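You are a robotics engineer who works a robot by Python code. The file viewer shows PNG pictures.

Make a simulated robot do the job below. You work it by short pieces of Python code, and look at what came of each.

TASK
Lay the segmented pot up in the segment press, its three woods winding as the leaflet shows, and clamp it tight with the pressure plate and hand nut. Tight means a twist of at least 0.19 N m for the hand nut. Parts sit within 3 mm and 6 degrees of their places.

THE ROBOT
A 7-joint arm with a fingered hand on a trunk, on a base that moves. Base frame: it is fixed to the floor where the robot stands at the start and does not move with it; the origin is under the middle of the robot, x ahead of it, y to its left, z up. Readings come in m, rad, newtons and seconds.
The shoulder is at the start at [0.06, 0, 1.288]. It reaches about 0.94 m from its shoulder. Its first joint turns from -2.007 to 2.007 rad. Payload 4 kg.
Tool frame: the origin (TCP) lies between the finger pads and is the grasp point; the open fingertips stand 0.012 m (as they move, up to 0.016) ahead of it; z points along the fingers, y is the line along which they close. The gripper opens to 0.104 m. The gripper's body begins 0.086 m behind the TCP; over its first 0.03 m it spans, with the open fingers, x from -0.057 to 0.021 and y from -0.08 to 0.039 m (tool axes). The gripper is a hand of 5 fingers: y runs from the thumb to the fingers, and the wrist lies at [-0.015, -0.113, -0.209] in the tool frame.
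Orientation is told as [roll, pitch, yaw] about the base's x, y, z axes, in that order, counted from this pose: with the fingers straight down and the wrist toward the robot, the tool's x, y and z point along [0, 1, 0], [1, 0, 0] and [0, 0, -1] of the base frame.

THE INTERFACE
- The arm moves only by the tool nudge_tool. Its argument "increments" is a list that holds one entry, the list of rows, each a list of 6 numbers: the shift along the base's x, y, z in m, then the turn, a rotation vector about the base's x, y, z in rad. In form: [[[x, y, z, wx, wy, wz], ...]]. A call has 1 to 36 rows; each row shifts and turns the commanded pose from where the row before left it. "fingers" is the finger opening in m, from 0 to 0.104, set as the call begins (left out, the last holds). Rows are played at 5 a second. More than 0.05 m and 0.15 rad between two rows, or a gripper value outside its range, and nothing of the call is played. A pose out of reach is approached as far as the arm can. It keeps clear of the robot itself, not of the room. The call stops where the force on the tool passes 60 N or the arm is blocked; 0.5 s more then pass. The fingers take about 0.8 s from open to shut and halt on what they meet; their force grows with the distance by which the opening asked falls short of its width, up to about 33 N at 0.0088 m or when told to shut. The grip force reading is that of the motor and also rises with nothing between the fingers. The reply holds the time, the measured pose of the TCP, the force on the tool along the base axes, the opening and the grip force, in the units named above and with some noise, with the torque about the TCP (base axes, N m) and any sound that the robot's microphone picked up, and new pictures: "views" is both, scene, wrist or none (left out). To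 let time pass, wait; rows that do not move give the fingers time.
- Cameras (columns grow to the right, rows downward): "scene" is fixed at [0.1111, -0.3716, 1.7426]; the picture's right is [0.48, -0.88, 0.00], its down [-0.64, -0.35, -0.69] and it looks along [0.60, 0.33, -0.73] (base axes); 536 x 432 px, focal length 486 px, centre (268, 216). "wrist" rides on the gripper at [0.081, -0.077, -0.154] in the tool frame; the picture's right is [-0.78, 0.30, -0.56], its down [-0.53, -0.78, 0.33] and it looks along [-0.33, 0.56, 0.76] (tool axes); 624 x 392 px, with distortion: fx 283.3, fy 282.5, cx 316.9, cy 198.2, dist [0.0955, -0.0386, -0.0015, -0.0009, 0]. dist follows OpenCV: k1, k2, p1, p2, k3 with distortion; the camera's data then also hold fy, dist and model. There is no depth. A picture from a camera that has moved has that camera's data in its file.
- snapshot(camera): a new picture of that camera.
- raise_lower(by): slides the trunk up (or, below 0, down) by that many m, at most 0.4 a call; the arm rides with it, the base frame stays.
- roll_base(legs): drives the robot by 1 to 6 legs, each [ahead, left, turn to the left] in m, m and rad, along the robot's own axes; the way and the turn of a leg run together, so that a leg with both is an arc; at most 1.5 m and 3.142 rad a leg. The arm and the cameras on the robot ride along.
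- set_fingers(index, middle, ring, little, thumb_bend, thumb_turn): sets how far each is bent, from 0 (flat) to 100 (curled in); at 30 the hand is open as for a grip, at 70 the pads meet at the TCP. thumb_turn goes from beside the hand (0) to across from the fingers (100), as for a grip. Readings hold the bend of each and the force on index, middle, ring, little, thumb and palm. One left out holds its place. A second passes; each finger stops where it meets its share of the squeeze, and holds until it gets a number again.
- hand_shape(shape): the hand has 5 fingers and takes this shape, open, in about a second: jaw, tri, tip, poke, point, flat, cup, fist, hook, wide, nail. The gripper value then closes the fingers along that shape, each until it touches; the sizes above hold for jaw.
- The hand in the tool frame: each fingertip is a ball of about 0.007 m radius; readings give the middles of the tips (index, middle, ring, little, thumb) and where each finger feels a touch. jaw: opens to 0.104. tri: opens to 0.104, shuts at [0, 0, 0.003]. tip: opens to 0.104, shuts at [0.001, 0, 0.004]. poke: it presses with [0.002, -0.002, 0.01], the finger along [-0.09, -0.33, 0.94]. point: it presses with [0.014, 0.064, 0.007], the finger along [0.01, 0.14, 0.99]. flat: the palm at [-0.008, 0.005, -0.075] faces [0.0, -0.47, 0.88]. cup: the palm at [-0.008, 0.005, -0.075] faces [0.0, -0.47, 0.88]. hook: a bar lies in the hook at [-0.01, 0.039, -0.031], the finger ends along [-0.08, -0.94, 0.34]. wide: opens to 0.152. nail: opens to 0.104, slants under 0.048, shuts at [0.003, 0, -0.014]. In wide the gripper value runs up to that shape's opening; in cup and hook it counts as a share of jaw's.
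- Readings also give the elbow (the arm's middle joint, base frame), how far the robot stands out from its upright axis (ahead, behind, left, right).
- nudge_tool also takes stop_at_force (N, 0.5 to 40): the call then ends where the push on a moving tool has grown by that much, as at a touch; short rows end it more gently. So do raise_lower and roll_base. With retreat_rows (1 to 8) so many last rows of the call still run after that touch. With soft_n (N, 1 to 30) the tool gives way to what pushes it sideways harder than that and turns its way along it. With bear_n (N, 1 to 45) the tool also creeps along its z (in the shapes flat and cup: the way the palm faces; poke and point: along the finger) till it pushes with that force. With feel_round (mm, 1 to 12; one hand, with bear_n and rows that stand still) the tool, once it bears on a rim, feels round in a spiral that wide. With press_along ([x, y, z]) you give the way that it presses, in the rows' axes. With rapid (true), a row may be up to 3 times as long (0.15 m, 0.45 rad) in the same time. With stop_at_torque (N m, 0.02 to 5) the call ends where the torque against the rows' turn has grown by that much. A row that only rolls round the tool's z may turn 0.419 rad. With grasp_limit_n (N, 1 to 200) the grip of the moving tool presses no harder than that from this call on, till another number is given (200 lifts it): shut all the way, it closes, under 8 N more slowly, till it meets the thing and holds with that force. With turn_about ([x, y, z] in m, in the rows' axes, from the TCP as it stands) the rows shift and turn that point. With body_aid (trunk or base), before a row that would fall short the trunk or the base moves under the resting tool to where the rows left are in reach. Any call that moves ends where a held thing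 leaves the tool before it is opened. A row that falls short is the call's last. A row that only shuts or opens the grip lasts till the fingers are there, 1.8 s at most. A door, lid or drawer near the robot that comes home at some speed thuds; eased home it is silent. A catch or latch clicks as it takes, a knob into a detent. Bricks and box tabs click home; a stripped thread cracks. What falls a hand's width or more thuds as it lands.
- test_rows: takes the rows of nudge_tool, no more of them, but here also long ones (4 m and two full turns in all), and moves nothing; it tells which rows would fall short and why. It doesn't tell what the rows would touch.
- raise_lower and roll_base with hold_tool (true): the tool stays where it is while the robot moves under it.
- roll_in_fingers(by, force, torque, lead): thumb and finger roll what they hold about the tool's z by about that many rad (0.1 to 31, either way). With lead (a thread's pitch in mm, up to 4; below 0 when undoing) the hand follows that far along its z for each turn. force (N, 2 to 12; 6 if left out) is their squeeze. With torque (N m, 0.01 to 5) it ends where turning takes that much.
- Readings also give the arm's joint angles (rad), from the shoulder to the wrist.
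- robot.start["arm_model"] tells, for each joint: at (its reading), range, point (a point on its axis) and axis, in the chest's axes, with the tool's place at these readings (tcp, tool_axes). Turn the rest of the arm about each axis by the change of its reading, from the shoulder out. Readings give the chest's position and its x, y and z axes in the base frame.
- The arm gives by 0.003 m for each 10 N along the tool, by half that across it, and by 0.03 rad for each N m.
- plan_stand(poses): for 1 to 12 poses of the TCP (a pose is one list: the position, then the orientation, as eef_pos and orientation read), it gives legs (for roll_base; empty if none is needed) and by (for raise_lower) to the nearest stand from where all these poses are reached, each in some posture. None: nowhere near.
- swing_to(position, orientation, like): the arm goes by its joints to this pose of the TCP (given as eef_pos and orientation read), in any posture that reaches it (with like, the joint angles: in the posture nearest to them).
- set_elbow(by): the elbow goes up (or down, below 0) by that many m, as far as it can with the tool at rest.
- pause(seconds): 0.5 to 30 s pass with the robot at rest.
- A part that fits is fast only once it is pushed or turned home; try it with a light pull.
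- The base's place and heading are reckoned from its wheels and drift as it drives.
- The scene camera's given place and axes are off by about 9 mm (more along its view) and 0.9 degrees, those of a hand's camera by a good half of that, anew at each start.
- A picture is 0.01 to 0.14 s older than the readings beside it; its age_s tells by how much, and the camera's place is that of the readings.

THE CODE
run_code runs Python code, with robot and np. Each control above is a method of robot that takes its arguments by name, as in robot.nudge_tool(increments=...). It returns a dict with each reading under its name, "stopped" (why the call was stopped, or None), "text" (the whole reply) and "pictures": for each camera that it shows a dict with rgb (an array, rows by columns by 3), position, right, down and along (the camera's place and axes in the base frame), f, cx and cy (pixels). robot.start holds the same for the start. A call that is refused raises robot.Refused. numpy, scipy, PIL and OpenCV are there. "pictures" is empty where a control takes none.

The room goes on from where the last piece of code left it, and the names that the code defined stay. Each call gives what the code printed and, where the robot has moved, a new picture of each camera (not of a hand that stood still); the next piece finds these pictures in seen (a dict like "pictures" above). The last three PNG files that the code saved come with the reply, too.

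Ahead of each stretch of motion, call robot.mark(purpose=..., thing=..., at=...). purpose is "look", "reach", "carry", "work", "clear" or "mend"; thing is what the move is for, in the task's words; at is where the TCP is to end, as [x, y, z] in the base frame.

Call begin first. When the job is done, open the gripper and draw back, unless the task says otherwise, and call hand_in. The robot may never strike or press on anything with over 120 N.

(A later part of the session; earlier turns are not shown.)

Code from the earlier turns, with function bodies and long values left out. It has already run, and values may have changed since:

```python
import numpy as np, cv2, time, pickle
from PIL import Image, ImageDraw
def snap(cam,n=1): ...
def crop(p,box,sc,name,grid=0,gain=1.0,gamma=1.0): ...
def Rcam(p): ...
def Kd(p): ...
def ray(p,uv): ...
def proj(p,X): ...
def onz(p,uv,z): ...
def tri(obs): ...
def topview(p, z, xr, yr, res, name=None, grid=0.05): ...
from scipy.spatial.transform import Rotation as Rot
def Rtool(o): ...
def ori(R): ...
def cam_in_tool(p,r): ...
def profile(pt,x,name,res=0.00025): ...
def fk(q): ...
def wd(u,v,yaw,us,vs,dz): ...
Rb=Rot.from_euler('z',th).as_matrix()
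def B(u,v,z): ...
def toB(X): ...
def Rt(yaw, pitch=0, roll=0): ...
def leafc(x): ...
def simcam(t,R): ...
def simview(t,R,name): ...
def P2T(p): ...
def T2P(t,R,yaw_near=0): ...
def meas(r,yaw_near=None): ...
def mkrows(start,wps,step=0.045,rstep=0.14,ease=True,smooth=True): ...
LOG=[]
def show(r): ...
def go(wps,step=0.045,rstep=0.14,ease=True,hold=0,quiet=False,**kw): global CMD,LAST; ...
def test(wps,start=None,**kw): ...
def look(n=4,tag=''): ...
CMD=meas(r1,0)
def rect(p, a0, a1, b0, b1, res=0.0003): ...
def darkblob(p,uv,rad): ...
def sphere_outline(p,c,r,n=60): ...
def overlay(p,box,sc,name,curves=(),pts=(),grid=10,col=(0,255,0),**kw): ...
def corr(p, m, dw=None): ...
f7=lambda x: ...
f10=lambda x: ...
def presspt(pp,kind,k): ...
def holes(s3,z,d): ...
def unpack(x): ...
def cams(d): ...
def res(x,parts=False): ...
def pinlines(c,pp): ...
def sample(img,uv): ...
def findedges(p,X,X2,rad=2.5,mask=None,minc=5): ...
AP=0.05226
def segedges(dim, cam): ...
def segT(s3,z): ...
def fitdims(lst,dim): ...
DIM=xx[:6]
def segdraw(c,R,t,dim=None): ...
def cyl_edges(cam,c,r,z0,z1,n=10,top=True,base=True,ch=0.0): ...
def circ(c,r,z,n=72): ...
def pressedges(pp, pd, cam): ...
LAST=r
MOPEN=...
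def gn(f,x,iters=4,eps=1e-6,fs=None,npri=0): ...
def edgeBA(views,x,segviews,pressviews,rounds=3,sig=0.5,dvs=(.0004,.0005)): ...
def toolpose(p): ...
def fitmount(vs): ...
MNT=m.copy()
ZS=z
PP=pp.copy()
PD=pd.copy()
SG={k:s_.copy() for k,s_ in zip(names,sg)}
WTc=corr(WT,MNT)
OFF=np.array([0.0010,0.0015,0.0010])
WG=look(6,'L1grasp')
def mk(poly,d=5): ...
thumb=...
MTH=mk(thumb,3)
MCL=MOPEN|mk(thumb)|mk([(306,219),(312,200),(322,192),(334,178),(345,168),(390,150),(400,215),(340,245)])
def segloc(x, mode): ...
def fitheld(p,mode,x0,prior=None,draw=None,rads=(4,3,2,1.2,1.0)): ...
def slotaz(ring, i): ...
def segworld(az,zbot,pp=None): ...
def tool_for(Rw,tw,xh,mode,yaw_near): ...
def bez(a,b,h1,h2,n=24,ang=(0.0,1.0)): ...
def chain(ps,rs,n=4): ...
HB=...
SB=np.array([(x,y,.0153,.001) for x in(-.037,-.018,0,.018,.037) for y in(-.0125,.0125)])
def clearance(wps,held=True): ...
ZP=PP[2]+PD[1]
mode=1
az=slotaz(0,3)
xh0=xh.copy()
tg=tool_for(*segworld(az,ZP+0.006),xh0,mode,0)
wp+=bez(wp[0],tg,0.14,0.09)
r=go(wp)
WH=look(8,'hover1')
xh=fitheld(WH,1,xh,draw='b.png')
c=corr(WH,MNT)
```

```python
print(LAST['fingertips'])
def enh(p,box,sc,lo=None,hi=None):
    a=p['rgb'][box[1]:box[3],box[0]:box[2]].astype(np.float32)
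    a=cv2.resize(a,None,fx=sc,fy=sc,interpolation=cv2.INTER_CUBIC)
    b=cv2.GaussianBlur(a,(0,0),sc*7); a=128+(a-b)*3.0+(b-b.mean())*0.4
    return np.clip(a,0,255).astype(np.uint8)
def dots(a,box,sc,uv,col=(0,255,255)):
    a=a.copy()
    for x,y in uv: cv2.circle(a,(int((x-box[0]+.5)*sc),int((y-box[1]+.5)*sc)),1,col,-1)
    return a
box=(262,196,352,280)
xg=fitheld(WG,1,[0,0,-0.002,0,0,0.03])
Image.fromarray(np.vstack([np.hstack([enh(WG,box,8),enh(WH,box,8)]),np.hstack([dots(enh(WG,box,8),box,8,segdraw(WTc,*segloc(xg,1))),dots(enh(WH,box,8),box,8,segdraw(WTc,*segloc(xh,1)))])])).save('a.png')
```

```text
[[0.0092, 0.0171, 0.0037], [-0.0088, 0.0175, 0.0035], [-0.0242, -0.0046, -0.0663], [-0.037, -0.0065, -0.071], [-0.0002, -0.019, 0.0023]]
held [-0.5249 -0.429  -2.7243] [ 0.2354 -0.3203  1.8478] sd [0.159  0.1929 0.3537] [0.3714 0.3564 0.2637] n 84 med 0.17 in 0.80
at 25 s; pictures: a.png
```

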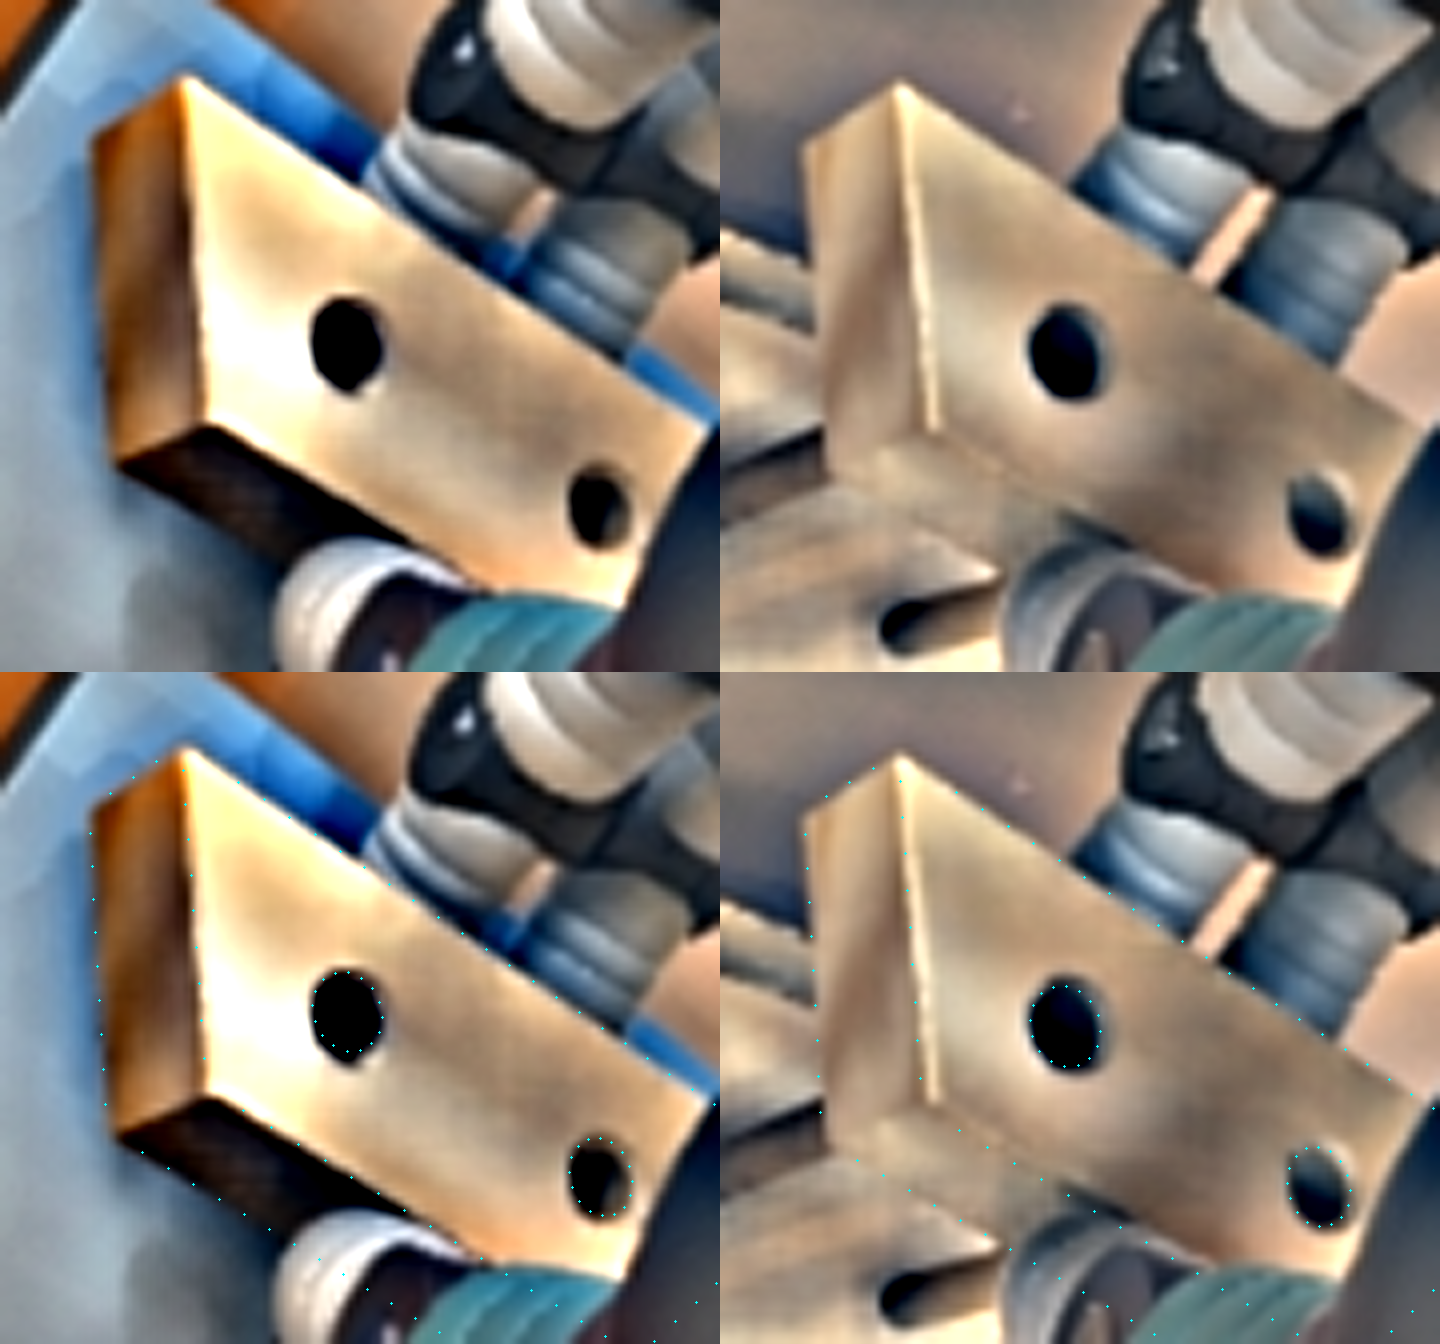

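```python
def prism_hit(cam,X,R,t,grow=0.0006):
    a,b,h,gap=DIM[:4];c30,s30=np.cos(np.pi/6),0.5
    N=np.array([[1,0,0],[-1,0,0],[0,0,1],[0,0,-1],[-s30,c30,0],[-s30,-c30,0]]);d=np.array([a,b,0,h,AP*s30-gap*c30,AP*s30-gap*c30])+grow
    o=R.T@(cam-t);Dv=(X-cam)@R;num=d-N@o;den=Dv@N.T
    with np.errstate(divide='ignore',invalid='ignore'):tt=num/den
    t0=np.where(den<0,tt,-np.inf).max(1);t1=np.where(den>0,tt,np.inf).min(1)
    return (t0<t1)&(t0<1-0.0025/np.linalg.norm(Dv,axis=1))&(t1>0)
def cyl_hit(cam,X,c,r,z0,z1):
    o=cam[:2]-c;d=X[:,:2]-cam[:2];A=(d*d).sum(1);Bq=d@o;Cq=o@o-r*r;disc=Bq*Bq-A*Cq
    sq=np.sqrt(np.maximum(disc,0));t0=(-Bq-sq)/A;t1=(-Bq+sq)/A
    dz=X[:,2]-cam[2];ta=(z1-cam[2])/dz;tb=(z0-cam[2])/dz
    return (disc>0)&(np.maximum(t0,ta)<np.minimum(np.minimum(t1,tb),0.99))
PLACED=[]  # (ring,i)
RIMS=[]    # extra circles (r,dz)
def pressmodel(pp,cl,placed=None,held=None):
    placed=PLACED if placed is None else placed
    P,Q,I=pressedges(pp,PD,cl);P=[P];Q=[Q];I=[I];Wt=[np.ones(len(I[0]))]
    for j,(r_,dz) in enumerate(RIMS):
        p_,q_=circ(pp[:2],r_,pp[2]+dz);k=~cyl_hit(cl,p_,pp[:2],PD[5]+.001,pp[2]-.01,pp[2]);P.append(p_);Q.append(q_);I.append(np.full(len(p_),14+j));Wt.append(k*1.0)
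    SW=[segworld(slotaz(*s_)+np.degrees(pp[3]-PP[3]),pp[2]+DIM[2]*s_[0],pp) for s_ in placed];SW=[(Rb.T@R,Rb.T@t) for R,t in SW]
    for j,(R,t) in enumerate(SW):
        p_,q_,L=segedges(DIM,R.T@(cl-t));P.append(p_@R.T+t);Q.append(q_@R.T+t);I.append(np.full(len(p_),20+j));Wt.append(L*0.35)
    P,Q,I,Wt=np.vstack(P),np.vstack(Q),np.concatenate(I),np.concatenate(Wt)
    for j,(R,t) in enumerate(SW): Wt[prism_hit(cl,P,R,t,0.0002)&(I!=20+j)]=0
    if held is not None: Wt[prism_hit(cl,P,Rb.T@held[0],Rb.T@held[1],0.002)]=0
    Wt[cyl_hit(cl,P,pp[:2],PD[4]+.001,pp[2],pp[2]+PD[2])&(I!=12)]=0
    for k in range(12):
        a=pp[3]+k*np.pi/6;Wt[cyl_hit(cl,P,pp[:2]+PD[0]*np.array([np.cos(a),np.sin(a)]),PD[3]+.001,pp[2],pp[2]+PD[1]-0.0005)&(I!=k)]=0
    return P,Q,I,Wt
def fitpress(p,held=None,mask=None,draw=None,placed=None,pp0=None,verbose=True):
    # returns the world correction: press pose (u,v,z,a0) as seen from this view, and tilts
    c=corr(p,MNT);cl=toB(c['position']);mask=MCL if mask is None else mask
    P,Q,I,Wt=pressmodel(PP,cl,placed,held);k=Wt>0
    c0=np.r_[PP[:2],PP[2]+0.05]
    def mv(P,x): return ((P-c0)@Rot.from_rotvec(x[3:]).as_matrix().T+c0+x[:3])@Rb.T
    # coarse search on the gradient image
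    img=cv2.GaussianBlur(p['rgb'].astype(np.float32),(0,0),0.8);gx=cv2.Sobel(img,cv2.CV_32F,1,0)/8;gy=cv2.Sobel(img,cv2.CV_32F,0,1)/8
    uv=proj(c,P[k]@Rb.T);t=proj(c,Q[k]@Rb.T)-uv;t/=np.linalg.norm(t,axis=1,keepdims=True);n=np.c_[-t[:,1],t[:,0]]
    ii=np.round(uv).astype(int);ok=(ii[:,0]>8)&(ii[:,0]<616)&(ii[:,1]>8)&(ii[:,1]<384);ok[ok]&=~mask[ii[ok,1],ii[ok,0]]
    best=(-1,None);Pk=P[k][ok];n=n[ok]
    for du in np.arange(-6,6.1,.75):
        for dv_ in np.arange(-6,6.1,.75):
            u2=proj(c,(Pk+[du/1e3,dv_/1e3,0])@Rb.T)[:,None]
            sc_=np.minimum(np.linalg.norm(sample(gx,u2)[:,0]*n[:,:1]+sample(gy,u2)[:,0]*n[:,1:],axis=1),15).mean()
            if sc_>best[0]:best=(sc_,du,dv_)
    x=np.r_[best[1]/1e3,best[2]/1e3,0,0,0,0]
    for rad in(2.5,2,1.5,1.2,1.0):
        P,Q,I,Wt=pressmodel(PP,cl-x[:3],placed,None if held is None else (held[0],held[1]-Rb@x[:3]));k=Wt>0;P,Q,I,Wt=P[k],Q[k],I[k],Wt[k]
        uv,n,w=findedges(c,mv(P,x),mv(Q,x),rad,mask,minc=2.5);w=w*Wt
        f=lambda x:np.r_[((proj(c,mv(P,x))-uv)*n).sum(1)*w/0.35,x/[.005,.005,.002,.002,.002,.01]]
        x,r_,cov=gn(f,x,1,fs=max(0.8,rad*.8),npri=6)
    e=np.abs(r_[:-6][w>0])*.35/w[w>0]
    if verbose:print('press',x[:3]*1000,np.degrees(x[3:]),'sd',np.sqrt(np.diag(cov))[:3]*1000,'n',(w>0).sum(),'med %.2f in %.2f'%(np.median(e),(e<.5).mean()))
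    p['pfit']=x;p['ppts']=proj(c,mv(P,x))[w>0]
    return x
def fitheld(p,mode,pri,sig=(.003,.003,.0004,.009,.009,.05),rads=(3,2,1.2,1.0),verbose=True,x0=None):
    c=dict(WTc,rgb=p['rgb']);x=np.array(pri if x0 is None else x0,float);pri=np.array(pri,float)
    for it,rad in enumerate(rads):
        R,t=segloc(x,mode);cl=R.T@(c['position']-t);P,Q,L=segedges(DIM,cl)
        uv,n,w=findedges(c,P@R.T+t,Q@R.T+t,rad,MTH,minc=2.5);w=w*L
        # inner top edges (bevel highlights) count less
        top=(P[:,2]==0)&(np.arange(len(P))<len(P)-32);e=Q-P;nrm=np.c_[e[:,1],-e[:,0]];inner=top&(((cl[:2]-P[:,:2])*nrm).sum(1)>0)
        w=w*np.where(inner,0.35,1)
        def f(x):
            R,t=segloc(x,mode);return np.r_[((proj(c,P@R.T+t)-uv)*n).sum(1)*w/0.35,(x-pri)/sig]
        x,r_,cov=gn(f,x,2,fs=max(0.8,rad*0.8),npri=6)
    e=np.abs(r_[:-6][w>0])*.35/w[w>0];p['hpts']=segdraw(c,*segloc(x,mode))
    if verbose:print('held',x[:3]*1000,np.degrees(x[3:]),'sd',np.sqrt(np.diag(cov))[:3]*1000,'n',(w>0).sum(),'med %.2f in %.2f'%(np.median(e),(e<.5).mean()))
    return x
def heldworld(p,xh,mode):
    t,R=toolpose(p);Rl,tl=segloc(xh,mode);return R@Rl,t+R@tl
def align(p,xh,mode,az,placed=None,draw='a.png'):
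    Rw,tw=heldworld(p,xh,mode);x=fitpress(p,(Rw,tw),placed=placed)
    c0=np.r_[PP[:2],PP[2]+0.05];Rp=Rot.from_rotvec(x[3:]).as_matrix()
    hb=toB(np.array([[0,.014,-DIM[2]],[0,-.014,-DIM[2]]])@Rw.T+tw)
    a=np.radians(az+np.array([15,-15]));pins=(np.c_[PP[0]+PD[0]*np.cos(a),PP[1]+PD[0]*np.sin(a),[ZP,ZP]]-c0)@Rp.T+c0+x[:3]
    d=pins.mean(0)-hb.mean(0);e1=hb[0]-hb[1];e2=pins[0]-pins[1];dy=np.degrees(np.arctan2(e1[0]*e2[1]-e1[1]*e2[0],e1[:2]@e2[:2]))
    tilt=np.degrees(np.cross(toB(Rw[:,2]),Rp[:,2]))
    print('need du,dv,dz mm',d*1000,'dyaw %.2f'%dy,'tilt',tilt[:2])
    if draw:
        allp=np.vstack([p['ppts'],p['hpts']]);lo=np.maximum(allp.min(0)-6,0).astype(int);hi=np.minimum(allp.max(0)+6,[624,392]).astype(int)
        overlay(p,(lo[0],lo[1],hi[0],hi[1]),min(4.0,1000/(hi-lo).max()),draw,pts=allp,grid=0,gamma=.85)
    return d,dy
xg=fitheld(WG,1,[0,0,-.0024,0,0,.03])
xh=fitheld(WH,1,xg)
d,dy=align(WH,xh,1,az)
```

```text
held [-0.5816 -0.4152 -2.5874] [-0.0711 -0.1306  1.7426] sd [0.1457 0.1796 0.2913] n 84 med 0.18 in 0.81
held [-0.6119 -1.1752 -2.6281] [-0.3761 -0.0115  1.3633] sd [0.1445 0.1886 0.2992] n 80 med 0.26 in 0.81
press [-0.3124 -2.4583  0.8436] [ 0.075  -0.109  -0.0117] sd [0.0239 0.0446 0.1408] n 249 med 0.14 in 0.93
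need du,dv,dz mm [-0.261  -0.6254 -6.3884] dyaw -0.67 tilt [0.449  0.1714]
at 25 s; pictures: a.png
```

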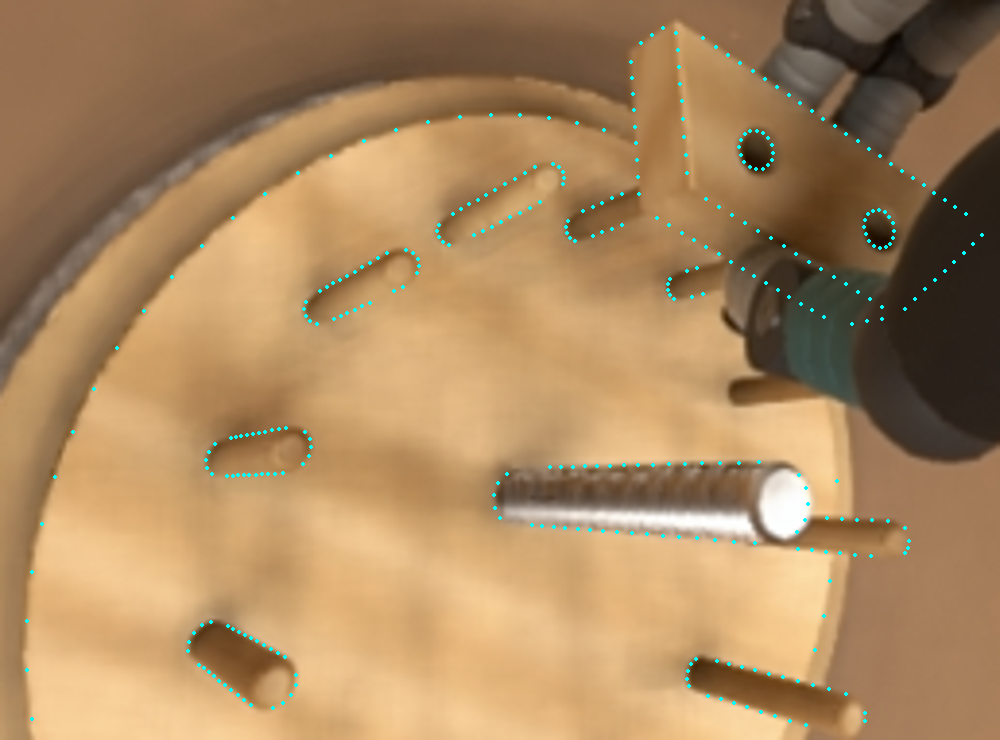

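```python
def rowsgo(ps,hold=0,quiet=False,**kw):
    global CMD,LAST
    rows=[];a=CMD.copy()
    for b in ps:
        ta,Ra=P2T(a);tb,Rb_=P2T(b);rows.append([float(x) for x in np.r_[tb-ta,Rot.from_matrix(Rb_@Ra.T).as_rotvec()]]);a=np.array(b,float)
    rows+=[[0.]*6]*hold
    r=robot.nudge_tool(increments=[rows],**kw);CMD=a
    if r['stopped'] or 'bear_n' in kw or 'soft_n' in kw: CMD=meas(r)
    LAST=r;LOG.append((CMD.copy(),{k:v for k,v in r.items() if k!='pictures'}))
    if not quiet:show(r)
    return r
def insert(d,dy,depth=0.014,force=3.0):
    gap=-d[2];base=CMD+[d[0],d[1],0,dy,0,0]
    zs=[gap*0.35,max(gap-0.0018,gap*0.4)];z=zs[-1]
    while z<gap+0.0035: z+=0.0011;zs.append(z)
    while z<gap+depth-1e-6: z=min(z+0.003,gap+depth);zs.append(z)
    return rowsgo([base-[0,0,z,0,0,0] for z in zs],hold=2,stop_at_force=force)
z0=meas(LAST)[2]
r=insert(d,dy)
print('went down',z0-meas(r)[2])
WI=look(6,'ins1');xh2=fitheld(WI,1,xh);d2,_=align(WI,xh2,1,az)
```

```text
t 27.8 stop: None | pose [  0.7242   0.6362   0.9434 -23.1961   0.0573   0.1146] | F [1.3, 0.3, 0.1] T [0.0, -0.02, 0.01] | w 0.0215 gf 8.2 ff [3.1, 3.9, 0.0, 0.1, 7.2, 0.1] | q [-1.335, 1.309, -1.045, 1.094, 0.48, 0.857, 1.093]
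    ['mean force: [0.11, -0.27, -0.32]', 'touch: [[0.0078, 0.0115, 0.0025], [-0.0085, 0.0124, 0.0036], -, -, [0.0, -0.0134, 0.0027]]', "joints allow a turn about the tool's z of: [0.873, -2.793]"]
went down 0.019399999999999973
held [-0.4967 -1.1899 -2.8319] [-0.5739  0.2871  3.6162] sd [0.1487 0.1992 0.3118] n 76 med 0.27 in 0.84
press [ 0.1342 -0.5019  0.1836] [ 0.1214 -0.0609  0.1507] sd [0.025  0.0435 0.1364] n 217 med 0.14 in 0.90
need du,dv,dz mm [-0.3498 -0.3311 13.079 ] dyaw 2.43 tilt [0.0495 0.5219]
at 28 s; pictures: scene, wrist, a.png
```

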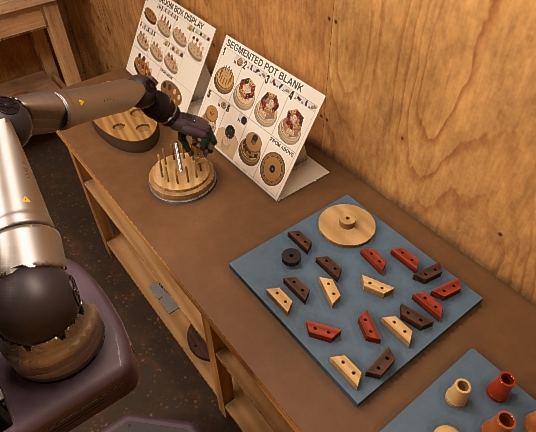

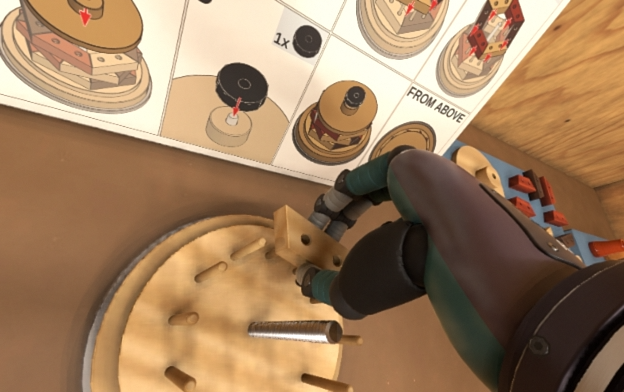

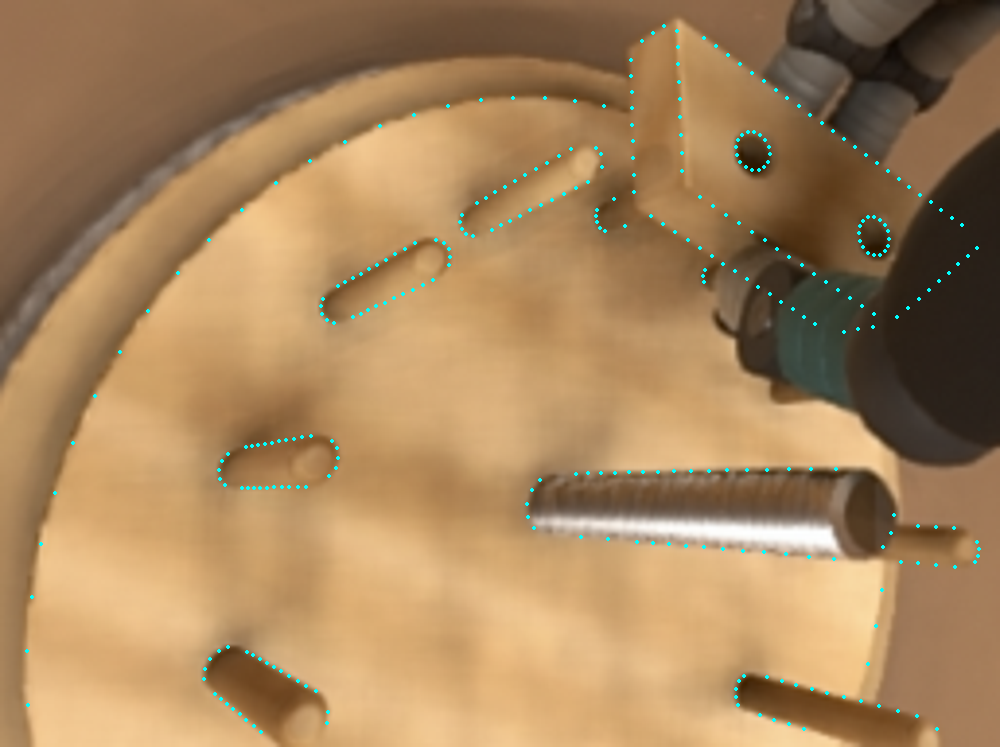

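```python
robot.mark(purpose='clear',thing='light segment, ring 1',at=[float(x) for x in B(*CMD[:3])])
r=rowsgo([CMD],hold=2,fingers=0.031)
WJ=look(6,'rel1')
PLACED.append((0,3))
x=fitpress(WJ,mask=MOPEN|MCL)
overlay(WJ,(150,180,400,392),4.5,'a.png',pts=WJ['ppts'])
```

```text
t 29.6 stop: None | pose [  0.7242   0.6361   0.9436 -23.1961   0.0573   0.1146] | F [0.4, -0.9, 1.0] T [-0.02, -0.02, -0.01] | w 0.031 gf 0.0 ff [0.1, 0.0, 0.0, 0.1, 0.0, 0.1] | q [-1.335, 1.309, -1.045, 1.094, 0.48, 0.857, 1.093]
    ['mean force: [0.26, 0.11, -0.12]', "joints allow a turn about the tool's z of: [0.873, -2.793]"]
press [ 0.1029 -0.4654  0.1024] [ 0.1188 -0.0699  0.1632] sd [0.024  0.0436 0.1312] n 283 med 0.19 in 0.77
at 30 s; pictures: scene, wrist, a.png
```

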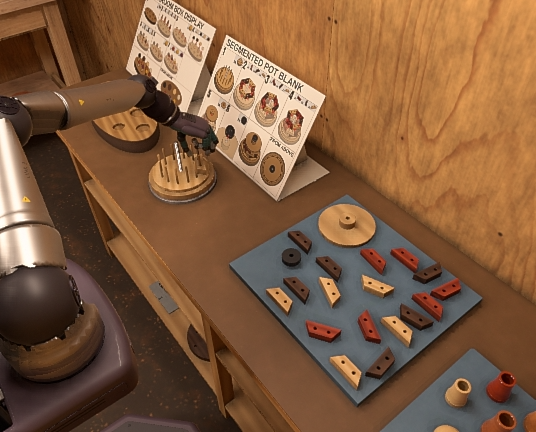

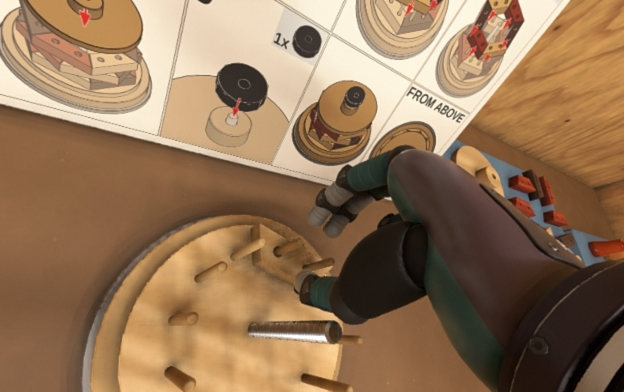

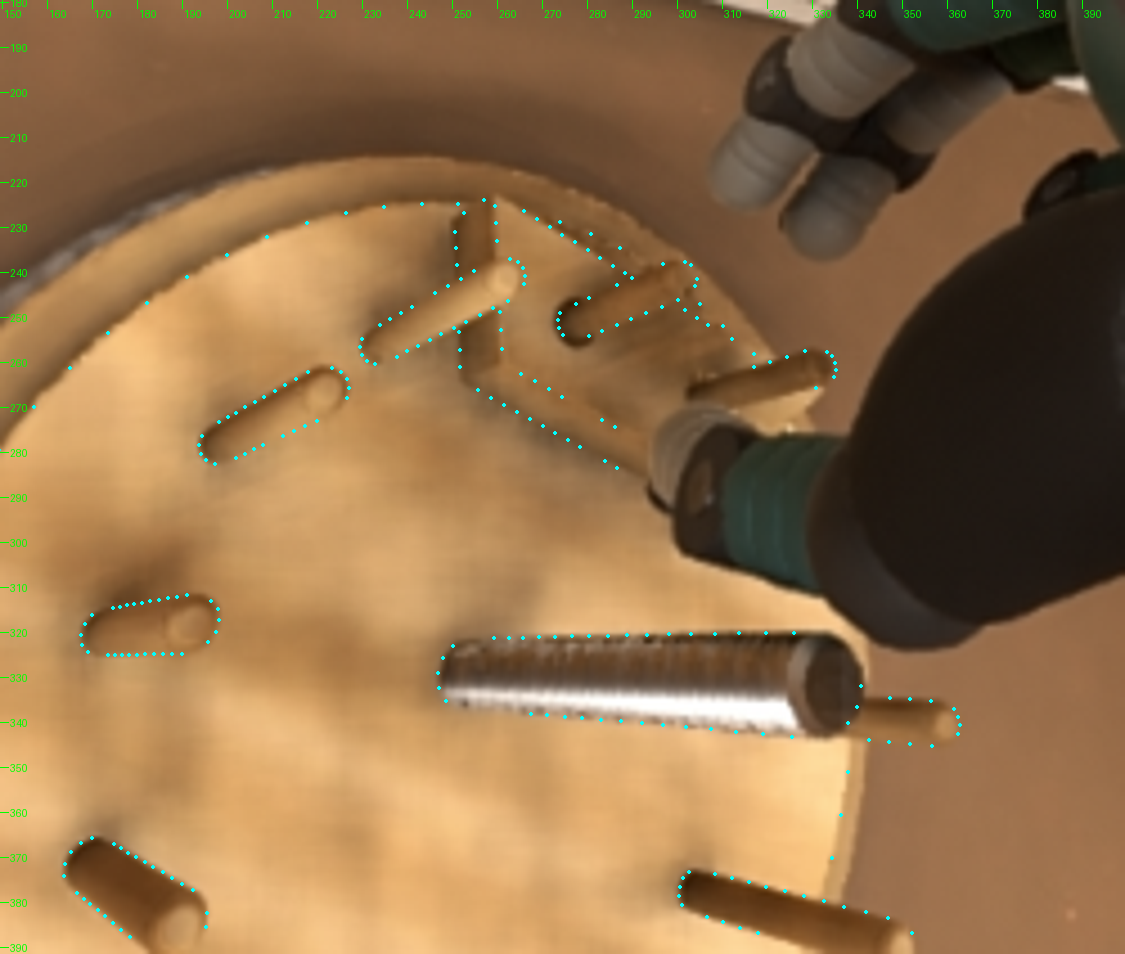

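```python
def onx(uv,x):
    v=ray(WTc,uv)[0];return WTc['position']+v*(x-WTc['position'][0])/v[0]
print('idx DIP',onx((325,207),.009),'PIP',onx((349,184),.010),'mid DIP',onx((344,220),-.009),'PIP',onx((376,194),-.009))
print('rivets idx',onx((317,202),.017),onx((338,177),.018))
cv=[]
for b_ in HB[[0,3,7,11,12,15,19,23,24,27,31,35,39,43]]: cv.append(proj(WTc,sphere_outline(WTc,b_[:3],b_[3])))
overlay(WH,(280,130,460,330),5,'a.png',cv,gamma=.6)
```

```text
idx DIP [ 0.009   0.0275 -0.0065] PIP [ 0.01    0.0364 -0.0313] mid DIP [-0.009   0.0271 -0.0068] PIP [-0.009   0.0384 -0.0369]
rivets idx [ 0.017   0.026  -0.0082] [ 0.018   0.0382 -0.0285]
at 30 s; pictures: a.png
```

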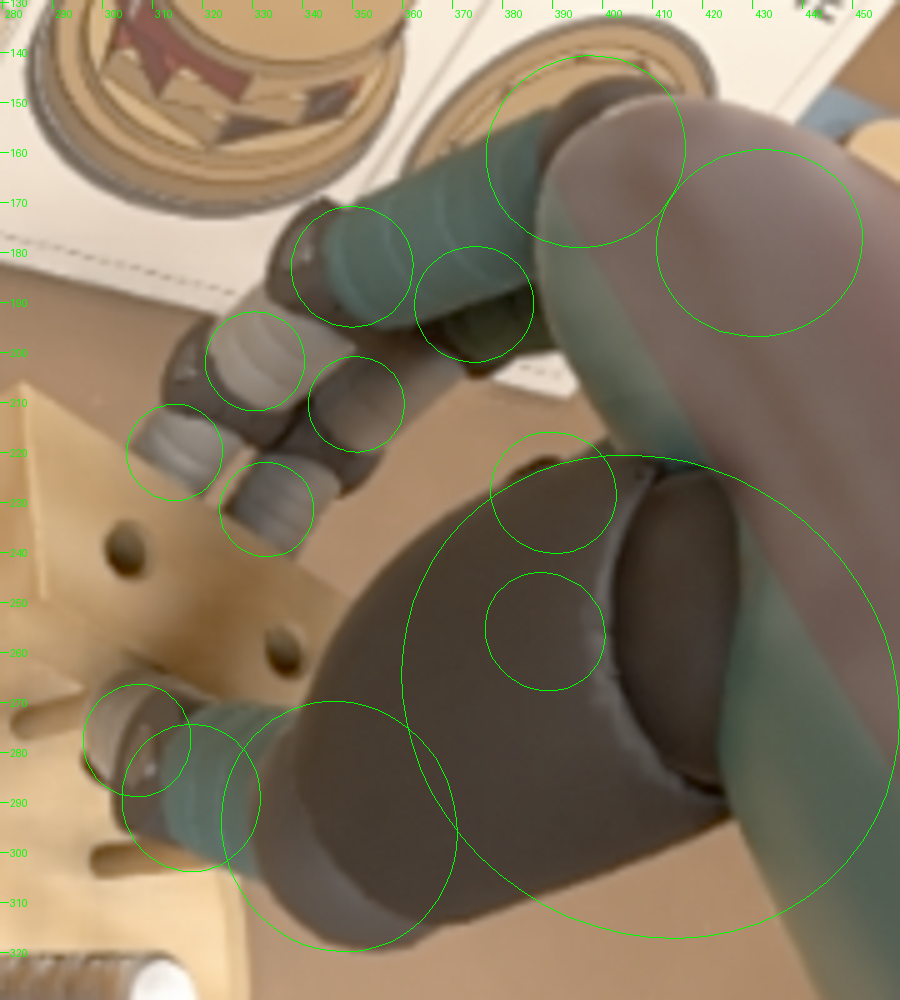

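```python
HB[24+4:24+12,1]-=0.002
WOOD={'L':'light','D':'dark','R':'red'}
GONE=['L1']
def grasp_pose(name,mode,yaw_near,xoff=0.0,roll=0.0,yoff=0.0,dz=0.003):
    s3=SG[name];a=np.degrees(s3[2])+(0 if mode>0 else 180);a+=360*np.round((yaw_near-a)/360)
    ar=np.radians(a);ex=np.array([-np.sin(ar),np.cos(ar)]);ey=np.array([np.cos(ar),np.sin(ar)])
    return np.r_[np.r_[s3[:2]-xoff*ex-yoff*ey,ZS-dz]-OFF,a,0,roll]
def check(wps,**kw):
    t=test(wps,**kw)
    if not t.startswith('every row is in reach'): print(t);raise RuntimeError('reach')
def to_mat(name,g,opening=0.034,stop=0.0,h=(0.10,0.13),ang=(0.08,0.95)):
    up=CMD.copy();up[2]=max(CMD[2]+0.01,ZP+0.022)
    pre=g+[0,0,max(stop,0.028),0,0,0]
    wp=[up]+bez(up,pre,h[0],h[1],ang=ang)
    cl=clearance(wp[2:],False)
    assert cl.min()>4,cl
    rows,_=mkrows(CMD,wp)
    ps=[];a=CMD.copy()
    if not stop:
        for dz in(0.012,0.009,0.005,0.002): rows.append([0,0,-dz,0,0,0])
    t=robot.test_rows(increments=[rows])['text']
    if not t.startswith('every row is in reach'): print(t);raise RuntimeError('reach')
    robot.mark(purpose='reach',thing=WOOD[name[0]]+' segment',at=[float(x) for x in B(*g[:3])])
    return play(rows,pre if stop else g,fingers=opening)
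def play(rows,end,**kw):
    global CMD,LAST
    r=robot.nudge_tool(increments=[rows],**kw);CMD=np.array(end,float)
    if r['stopped']:CMD=meas(r)
    LAST=r;LOG.append((CMD.copy(),{k:v for k,v in r.items() if k!='pictures'}));show(r);return r
def close(name,mode,draw=None):
    global XG
    r=rowsgo([CMD],fingers=0.0,grasp_limit_n=8,hold=1);p=look(5,name+'grasp');p['gone']=list(GONE)+[name];GONE.append(name)
    t,R=P2T(np.r_[(meas(r)[:3]+CMD[:3]+[0,0,.001])/2+OFF*[1,1,0.5],meas(r)[3:]]);Rw,tw=segT(SG[name],ZS)
    Rn=segloc(np.zeros(6),mode)[0];pri=np.r_[R.T@(tw-t),Rot.from_matrix(R.T@Rw@Rn.T).as_rotvec()]
    print('expected',pri[:3]*1000,np.degrees(pri[3:]));pri[1]=pri[1]*0.3
    XG=fitheld(p,mode,pri,sig=(.003,.003,.0008,.009,.009,.05),rads=(4,3,2,1.2,1.0))
    if draw:overlay(p,(255,185,375,295),6,draw,pts=p['hpts'],gamma=.7,grid=0)
    assert 0.018<r['gripper_width']<0.027
    return r
def carry(name,mode,slot,yaw_near,h=(0.15,0.10),ang=(0.05,0.92),gap=0.0055,keep_tilt=False):
    global AZ,XH
    AZ=slotaz(*slot);x0=XG.copy();x0[1]-=0.0005
    tg=tool_for(*segworld(AZ,ZP+gap),x0,mode,yaw_near);tg[:3]-=OFF+[0,0.0005,0]
    if not keep_tilt: tg[4:]=0
    wp=[CMD+[0,0,.022,0,0,0]];pre=tg+[0,0,0.008,0,0,0];wp+=bez(wp[0],pre,h[0],h[1],ang=ang)
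    cl=clearance(wp);assert cl.min()>4,cl
    rows,_=mkrows(CMD,wp);rows.append([0,0,-0.008,0,0,0])
    t=robot.test_rows(increments=[rows])['text']
    if not t.startswith('every row is in reach'): print(t);raise RuntimeError('reach')
    robot.mark(purpose='carry',thing='%s segment, ring %d'%(WOOD[name[0]],slot[0]+1),at=[float(x) for x in B(tg[0],tg[1],tg[2]-0.022)])
    r=play(rows,tg);p=look(8,name+'hover')
    XH=fitheld(p,mode,XG);return align(p,XH,mode,AZ)
name,mode,slot='D1',-1,(0,1)
g=grasp_pose(name,mode,0,xoff=0.002);print(g)
r=to_mat(name,g)
r=close(name,mode,'b.png')
d,dy=carry(name,mode,slot,35)
```

```text
[0.7754 0.2631 0.8807 0.2006 0.     0.    ]
t 33.2 stop: None | pose [ 0.7746  0.2621  0.8819  0.1806 -0.      0.2292] | F [0.0, 0.5, -1.0] T [0.03, -0.01, 0.0] | w 0.0338 gf 0.0 ff [0.1, 0.1, 0.1, 0.1, 0.0, 0.1] | q [-0.084, 0.873, 0.003, 1.759, 0.316, -0.143, -0.251]
    ["joints allow a turn about the tool's z of: [3.142, -3.491]"]
t 34.8 stop: None | pose [ 0.7751  0.2621  0.882   0.1806 -0.      0.2292] | F [0.1, -0.2, 0.2] T [0.01, 0.02, 0.01] | w 0.0217 gf 8.3 ff [3.2, 4.6, 0.1, 0.0, 7.8, 0.0] | q [-0.084, 0.873, 0.003, 1.758, 0.316, -0.143, -0.251]
    ['mean force: [0.08, 0.04, 0.06]', 'touch: [[0.008, 0.0127, 0.0025], [-0.0093, 0.0118, 0.0037], -, -, [0.0004, -0.012, 0.0027]]', "joints allow a turn about the tool's z of: [3.142, -3.491]"]
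expected [ 2.5     0.14   -2.3346] [ 0.     -0.2292 -0.0199]
held [ 2.2388  0.3848 -2.8383] [ 0.0748 -0.3065  2.0567] sd [0.1799 0.216  0.3861] n 83 med 0.14 in 0.94
t 37.8 stop: None | pose [ 0.6355  0.625   0.9619 37.6521  0.0573 -0.1719] | F [0.8, 0.0, 0.5] T [0.0, -0.01, 0.0] | w 0.0214 gf 8.3 ff [3.1, 4.1, 0.0, 0.0, 7.2, 0.0] | q [-0.939, 0.742, -0.197, 1.676, 0.309, 0.098, -0.129]
    ['touch: [[0.0099, 0.013, 0.0046], [-0.0088, 0.0125, 0.0038], -, -, [0.0004, -0.0124, 0.0037]]', "joints allow a turn about the tool's z of: [2.618, -2.793]"]
held [ 2.2517  0.5775 -2.6933] [ 0.2843 -0.1374  0.7812] sd [0.161  0.169  0.2999] n 72 med 0.10 in 0.82
press [-1.0849 -0.5854  0.5308] [ 0.1299 -0.0917  0.0444] sd [0.1125 0.0584 0.1918] n 212 med 0.20 in 0.91
need du,dv,dz mm [-1.9702 -0.4403 -5.6567] dyaw -1.26 tilt [ 0.5587 -0.2826]
at 38 s; pictures: scene, wrist, b.png, a.png
```

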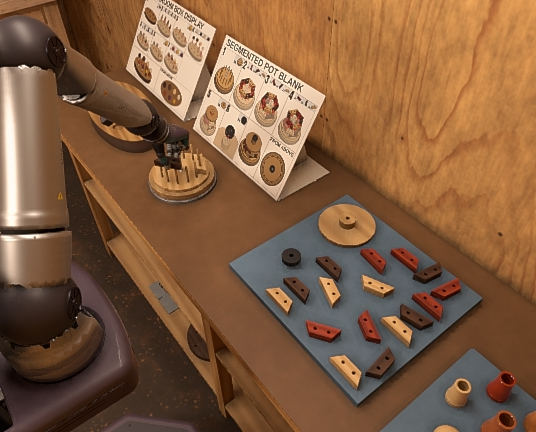

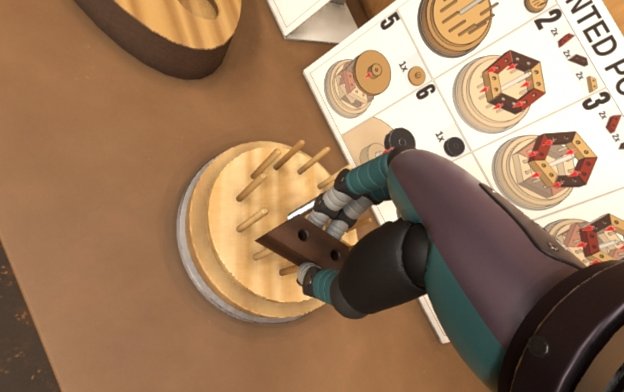

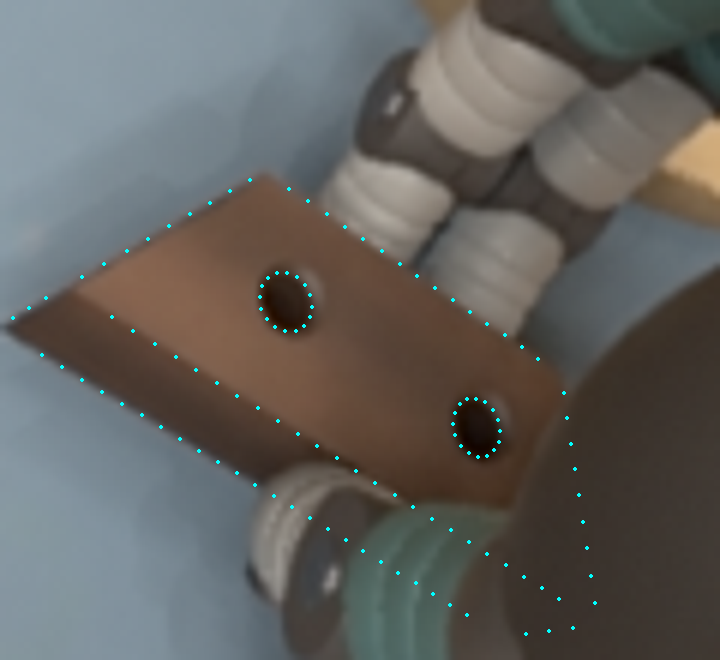

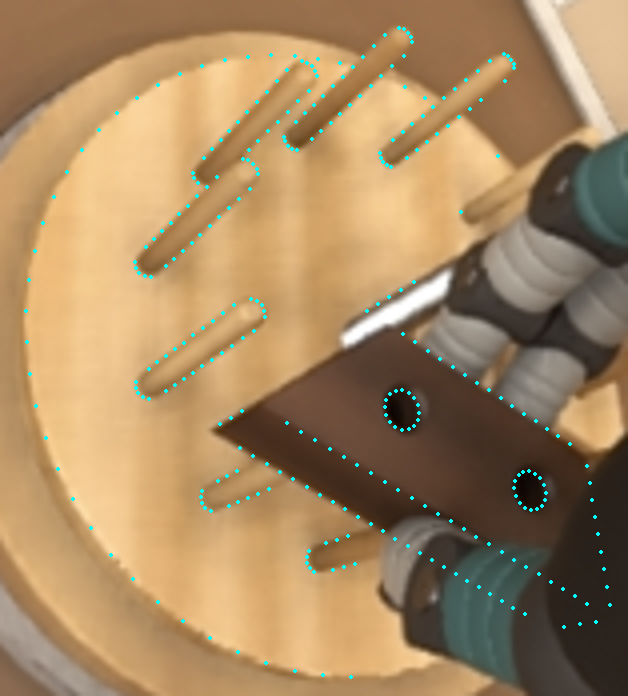

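```python
def insert(d,dy,depth=0.014,force=3.0,seat=False):
    gap=-d[2];base=CMD+[d[0],d[1],0,dy,0,0]
    zs=[gap*0.3,max(gap-0.002,gap*0.4)];z=zs[-1]
    while z<gap+0.0035: z+=0.0012;zs.append(z)
    while z<gap+depth-1e-6: z=min(z+(0.004 if (not seat or z<gap+depth-0.007) else 0.0015),gap+depth);zs.append(z)
    return rowsgo([base-[0,0,z,0,0,0] for z in zs],hold=2,stop_at_force=force)
z0=meas(LAST)[2]
r=insert(d,dy,0.036)
print('went down',z0-meas(r)[2])
p=look(6,'ins');xh2=fitheld(p,mode,XH);d2,_=align(p,xh2,mode,AZ)
```

```text
t 40.1 stop: stopped in row 9: the force on the tool changed by as much as was asked; the commanded pose now lies on the row's line, as far along as the tool got | pose [ 0.6331  0.6233  0.9534 36.3343 -0.     -0.1146] | F [2.6, 0.4, -2.2] T [0.05, -0.02, -0.02] | w 0.0213 gf 8.0 ff [3.9, 5.9, 0.0, 0.0, 6.0, 0.0] | q [-0.963, 0.756, -0.218, 1.688, 0.321, 0.075, -0.105]
    ['touch: [[0.0092, 0.013, 0.004], [-0.0089, 0.013, 0.0041], -, -, [-0.0002, -0.0125, 0.0029]]', "joints allow a turn about the tool's z of: [2.618, -2.793]", "stopped in row 9: the force on the tool changed by as much as was asked; the commanded pose now lies on the row's line, as far along as the tool got"]
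went down 0.008499999999999952
held [ 2.2254  0.9548 -2.5681] [ 0.2191 -0.0518  0.9783] sd [0.159  0.1706 0.2997] n 75 med 0.12 in 0.96
press [ 0.3006 -0.733   0.4357] [ 0.1408 -0.0635 -0.061 ] sd [0.1211 0.0594 0.1968] n 206 med 0.18 in 0.87
need du,dv,dz mm [-0.0846  0.3534  2.9643] dyaw 0.28 tilt [ 0.2254 -0.1606]
at 40 s; pictures: scene, wrist, a.png
```

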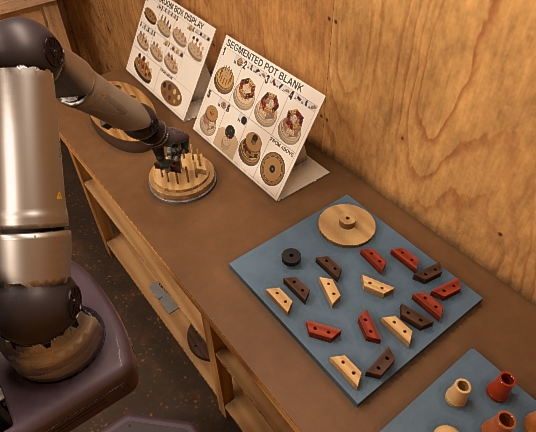

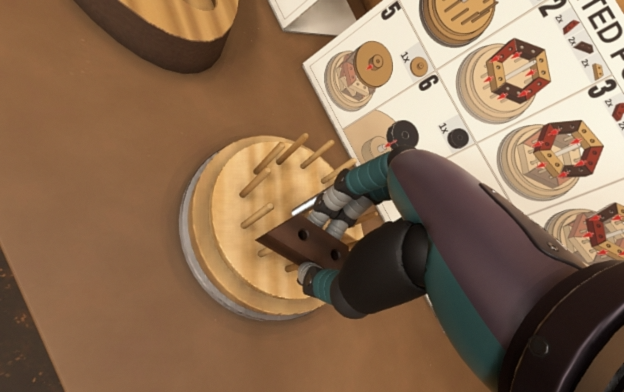

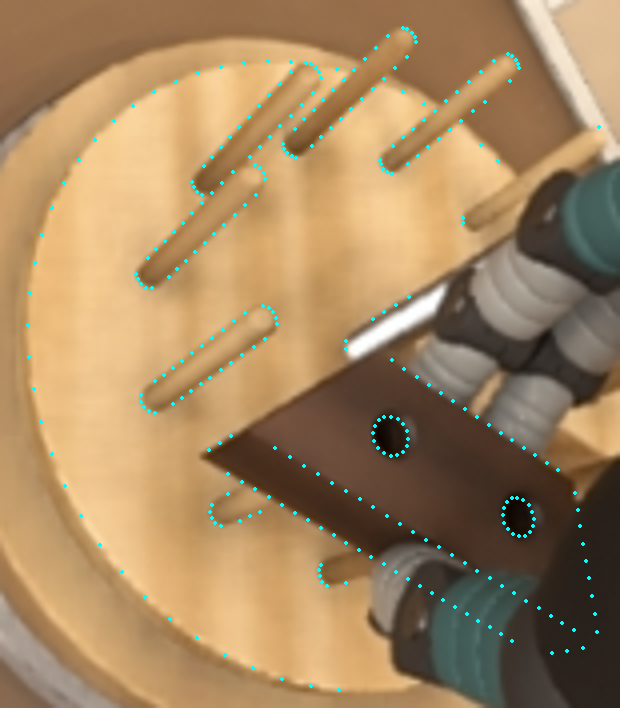

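```python
z0=meas(LAST)[2];print(CMD)
r=rowsgo([CMD-[0,0,z,0,0,0] for z in (0.001,0.0025,0.005,0.008,0.012,0.016,0.02,0.024,0.028,0.032)],hold=2,soft_n=1.2,stop_at_force=5)
print('went down',z0-meas(r)[2])
p=look(6,'ins');xh2=fitheld(p,mode,XH);d2,_=align(p,xh2,mode,AZ)
```

```text
[ 0.6331  0.6233  0.9534 36.3343 -0.     -0.1146]
t 42.7 stop: None | pose [ 0.634   0.6242  0.9236 36.3343 -0.     -0.1146] | F [3.7, 0.8, -0.4] T [0.02, -0.07, -0.04] | w 0.0214 gf 8.1 ff [4.2, 7.0, 0.0, 0.1, 6.0, 0.0] | q [-0.934, 0.819, -0.178, 1.682, 0.319, 0.01, -0.108]
    ['mean force: [2.95, 0.21, 1.48]', 'touch: [[0.0087, 0.0129, 0.0035], [-0.009, 0.0132, 0.0037], -, -, [-0.0001, -0.0124, 0.0031]]', "joints allow a turn about the tool's z of: [2.618, -2.967]"]
went down 0.02980000000000005
held [ 2.2115  1.3217 -2.7835] [ 0.7312 -0.226   0.9701] sd [0.1452 0.1774 0.3016] n 81 med 0.12 in 0.85
press [ 0.6292 -0.7365  0.6943] [ 0.1513 -0.2013 -0.071 ] sd [0.1105 0.0509 0.158 ] n 196 med 0.20 in 0.87
need du,dv,dz mm [-0.3174  0.0467 32.1341] dyaw 0.27 tilt [ 0.7723 -0.4895]
at 43 s; pictures: scene, wrist, a.png
```

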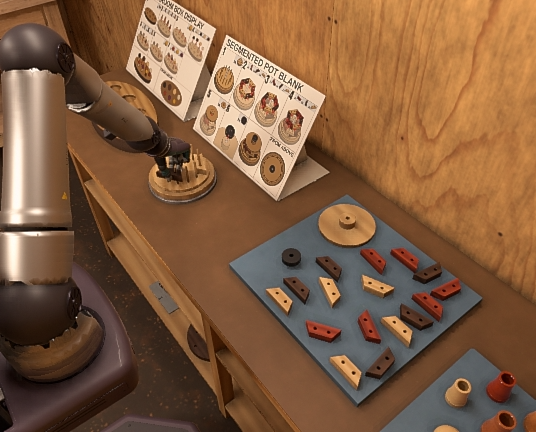

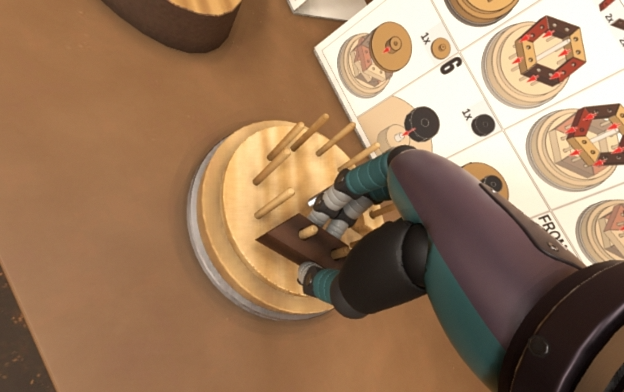

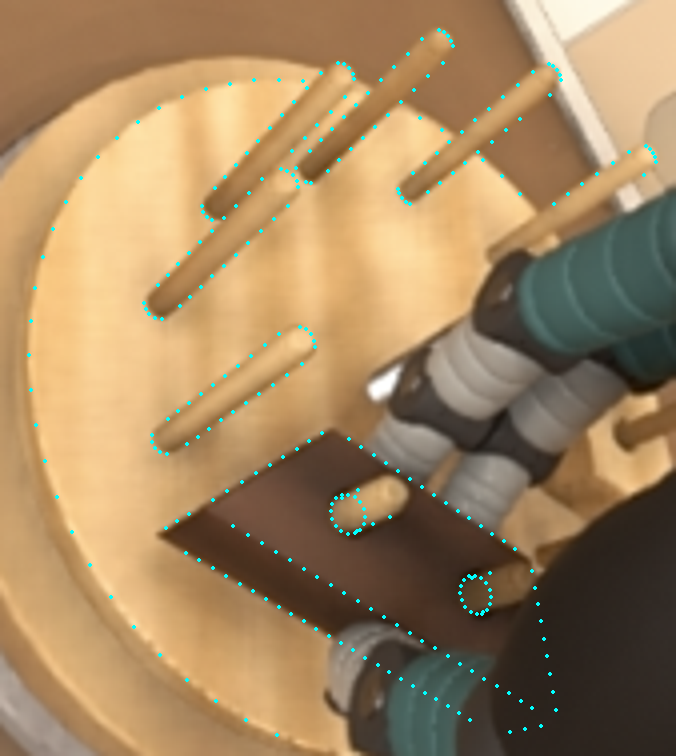

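```python
def seat_check(p,slot,draw='a.png'):
    # fit height of a placed segment in the picture, relative to the press
    x=fitpress(p,mask=MOPEN|MCL,verbose=False);c=corr(p,MNT);cl=toB(c['position'])-x[:3]
    out=[]
    img=cv2.GaussianBlur(p['rgb'].astype(np.float32),(0,0),0.6);gx=cv2.Sobel(img,cv2.CV_32F,1,0)/8;gy=cv2.Sobel(img,cv2.CV_32F,0,1)/8
    if draw:
        allp=p['ppts'];lo=np.maximum(allp.min(0)-10,0).astype(int);hi=np.minimum(allp.max(0)+10,[624,392]).astype(int)
        overlay(p,(lo[0],lo[1],hi[0],hi[1]),min(4.5,1000/(hi-lo).max()),draw,pts=allp,grid=0,gamma=.85)
    return x
def release(name,slot,opening=0.031,draw='c.png'):
    robot.mark(purpose='clear',thing='%s segment, ring %d'%(WOOD[name[0]],slot[0]+1),at=[float(x) for x in B(*CMD[:3])])
    r=rowsgo([CMD],hold=1,fingers=opening);p=look(5,name+'rel');PLACED.append(slot);seat_check(p,slot,draw);return r
def debias(d,ya):
    a=np.radians(ya);return d+0.0005*np.array([np.cos(a),np.sin(a),0])
r=release(name,slot)
```

```text
t 44.3 stop: None | pose [ 0.6321  0.6233  0.9241 36.2197 -0.1146  0.    ] | F [-1.7, -3.6, 0.0] T [0.1, -0.03, -0.08] | w 0.0296 gf 0.0 ff [0.0, 3.3, 0.1, 0.1, 0.0, 0.0] | q [-0.934, 0.819, -0.178, 1.682, 0.319, 0.012, -0.108]
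    ['mean force: [-0.23, -0.88, -0.28]', 'touch: [-, [-0.0006, 0.0527, -0.0331], -, -, -]', "joints allow a turn about the tool's z of: [2.618, -2.967]"]
at 44 s; pictures: scene, wrist, c.png
```

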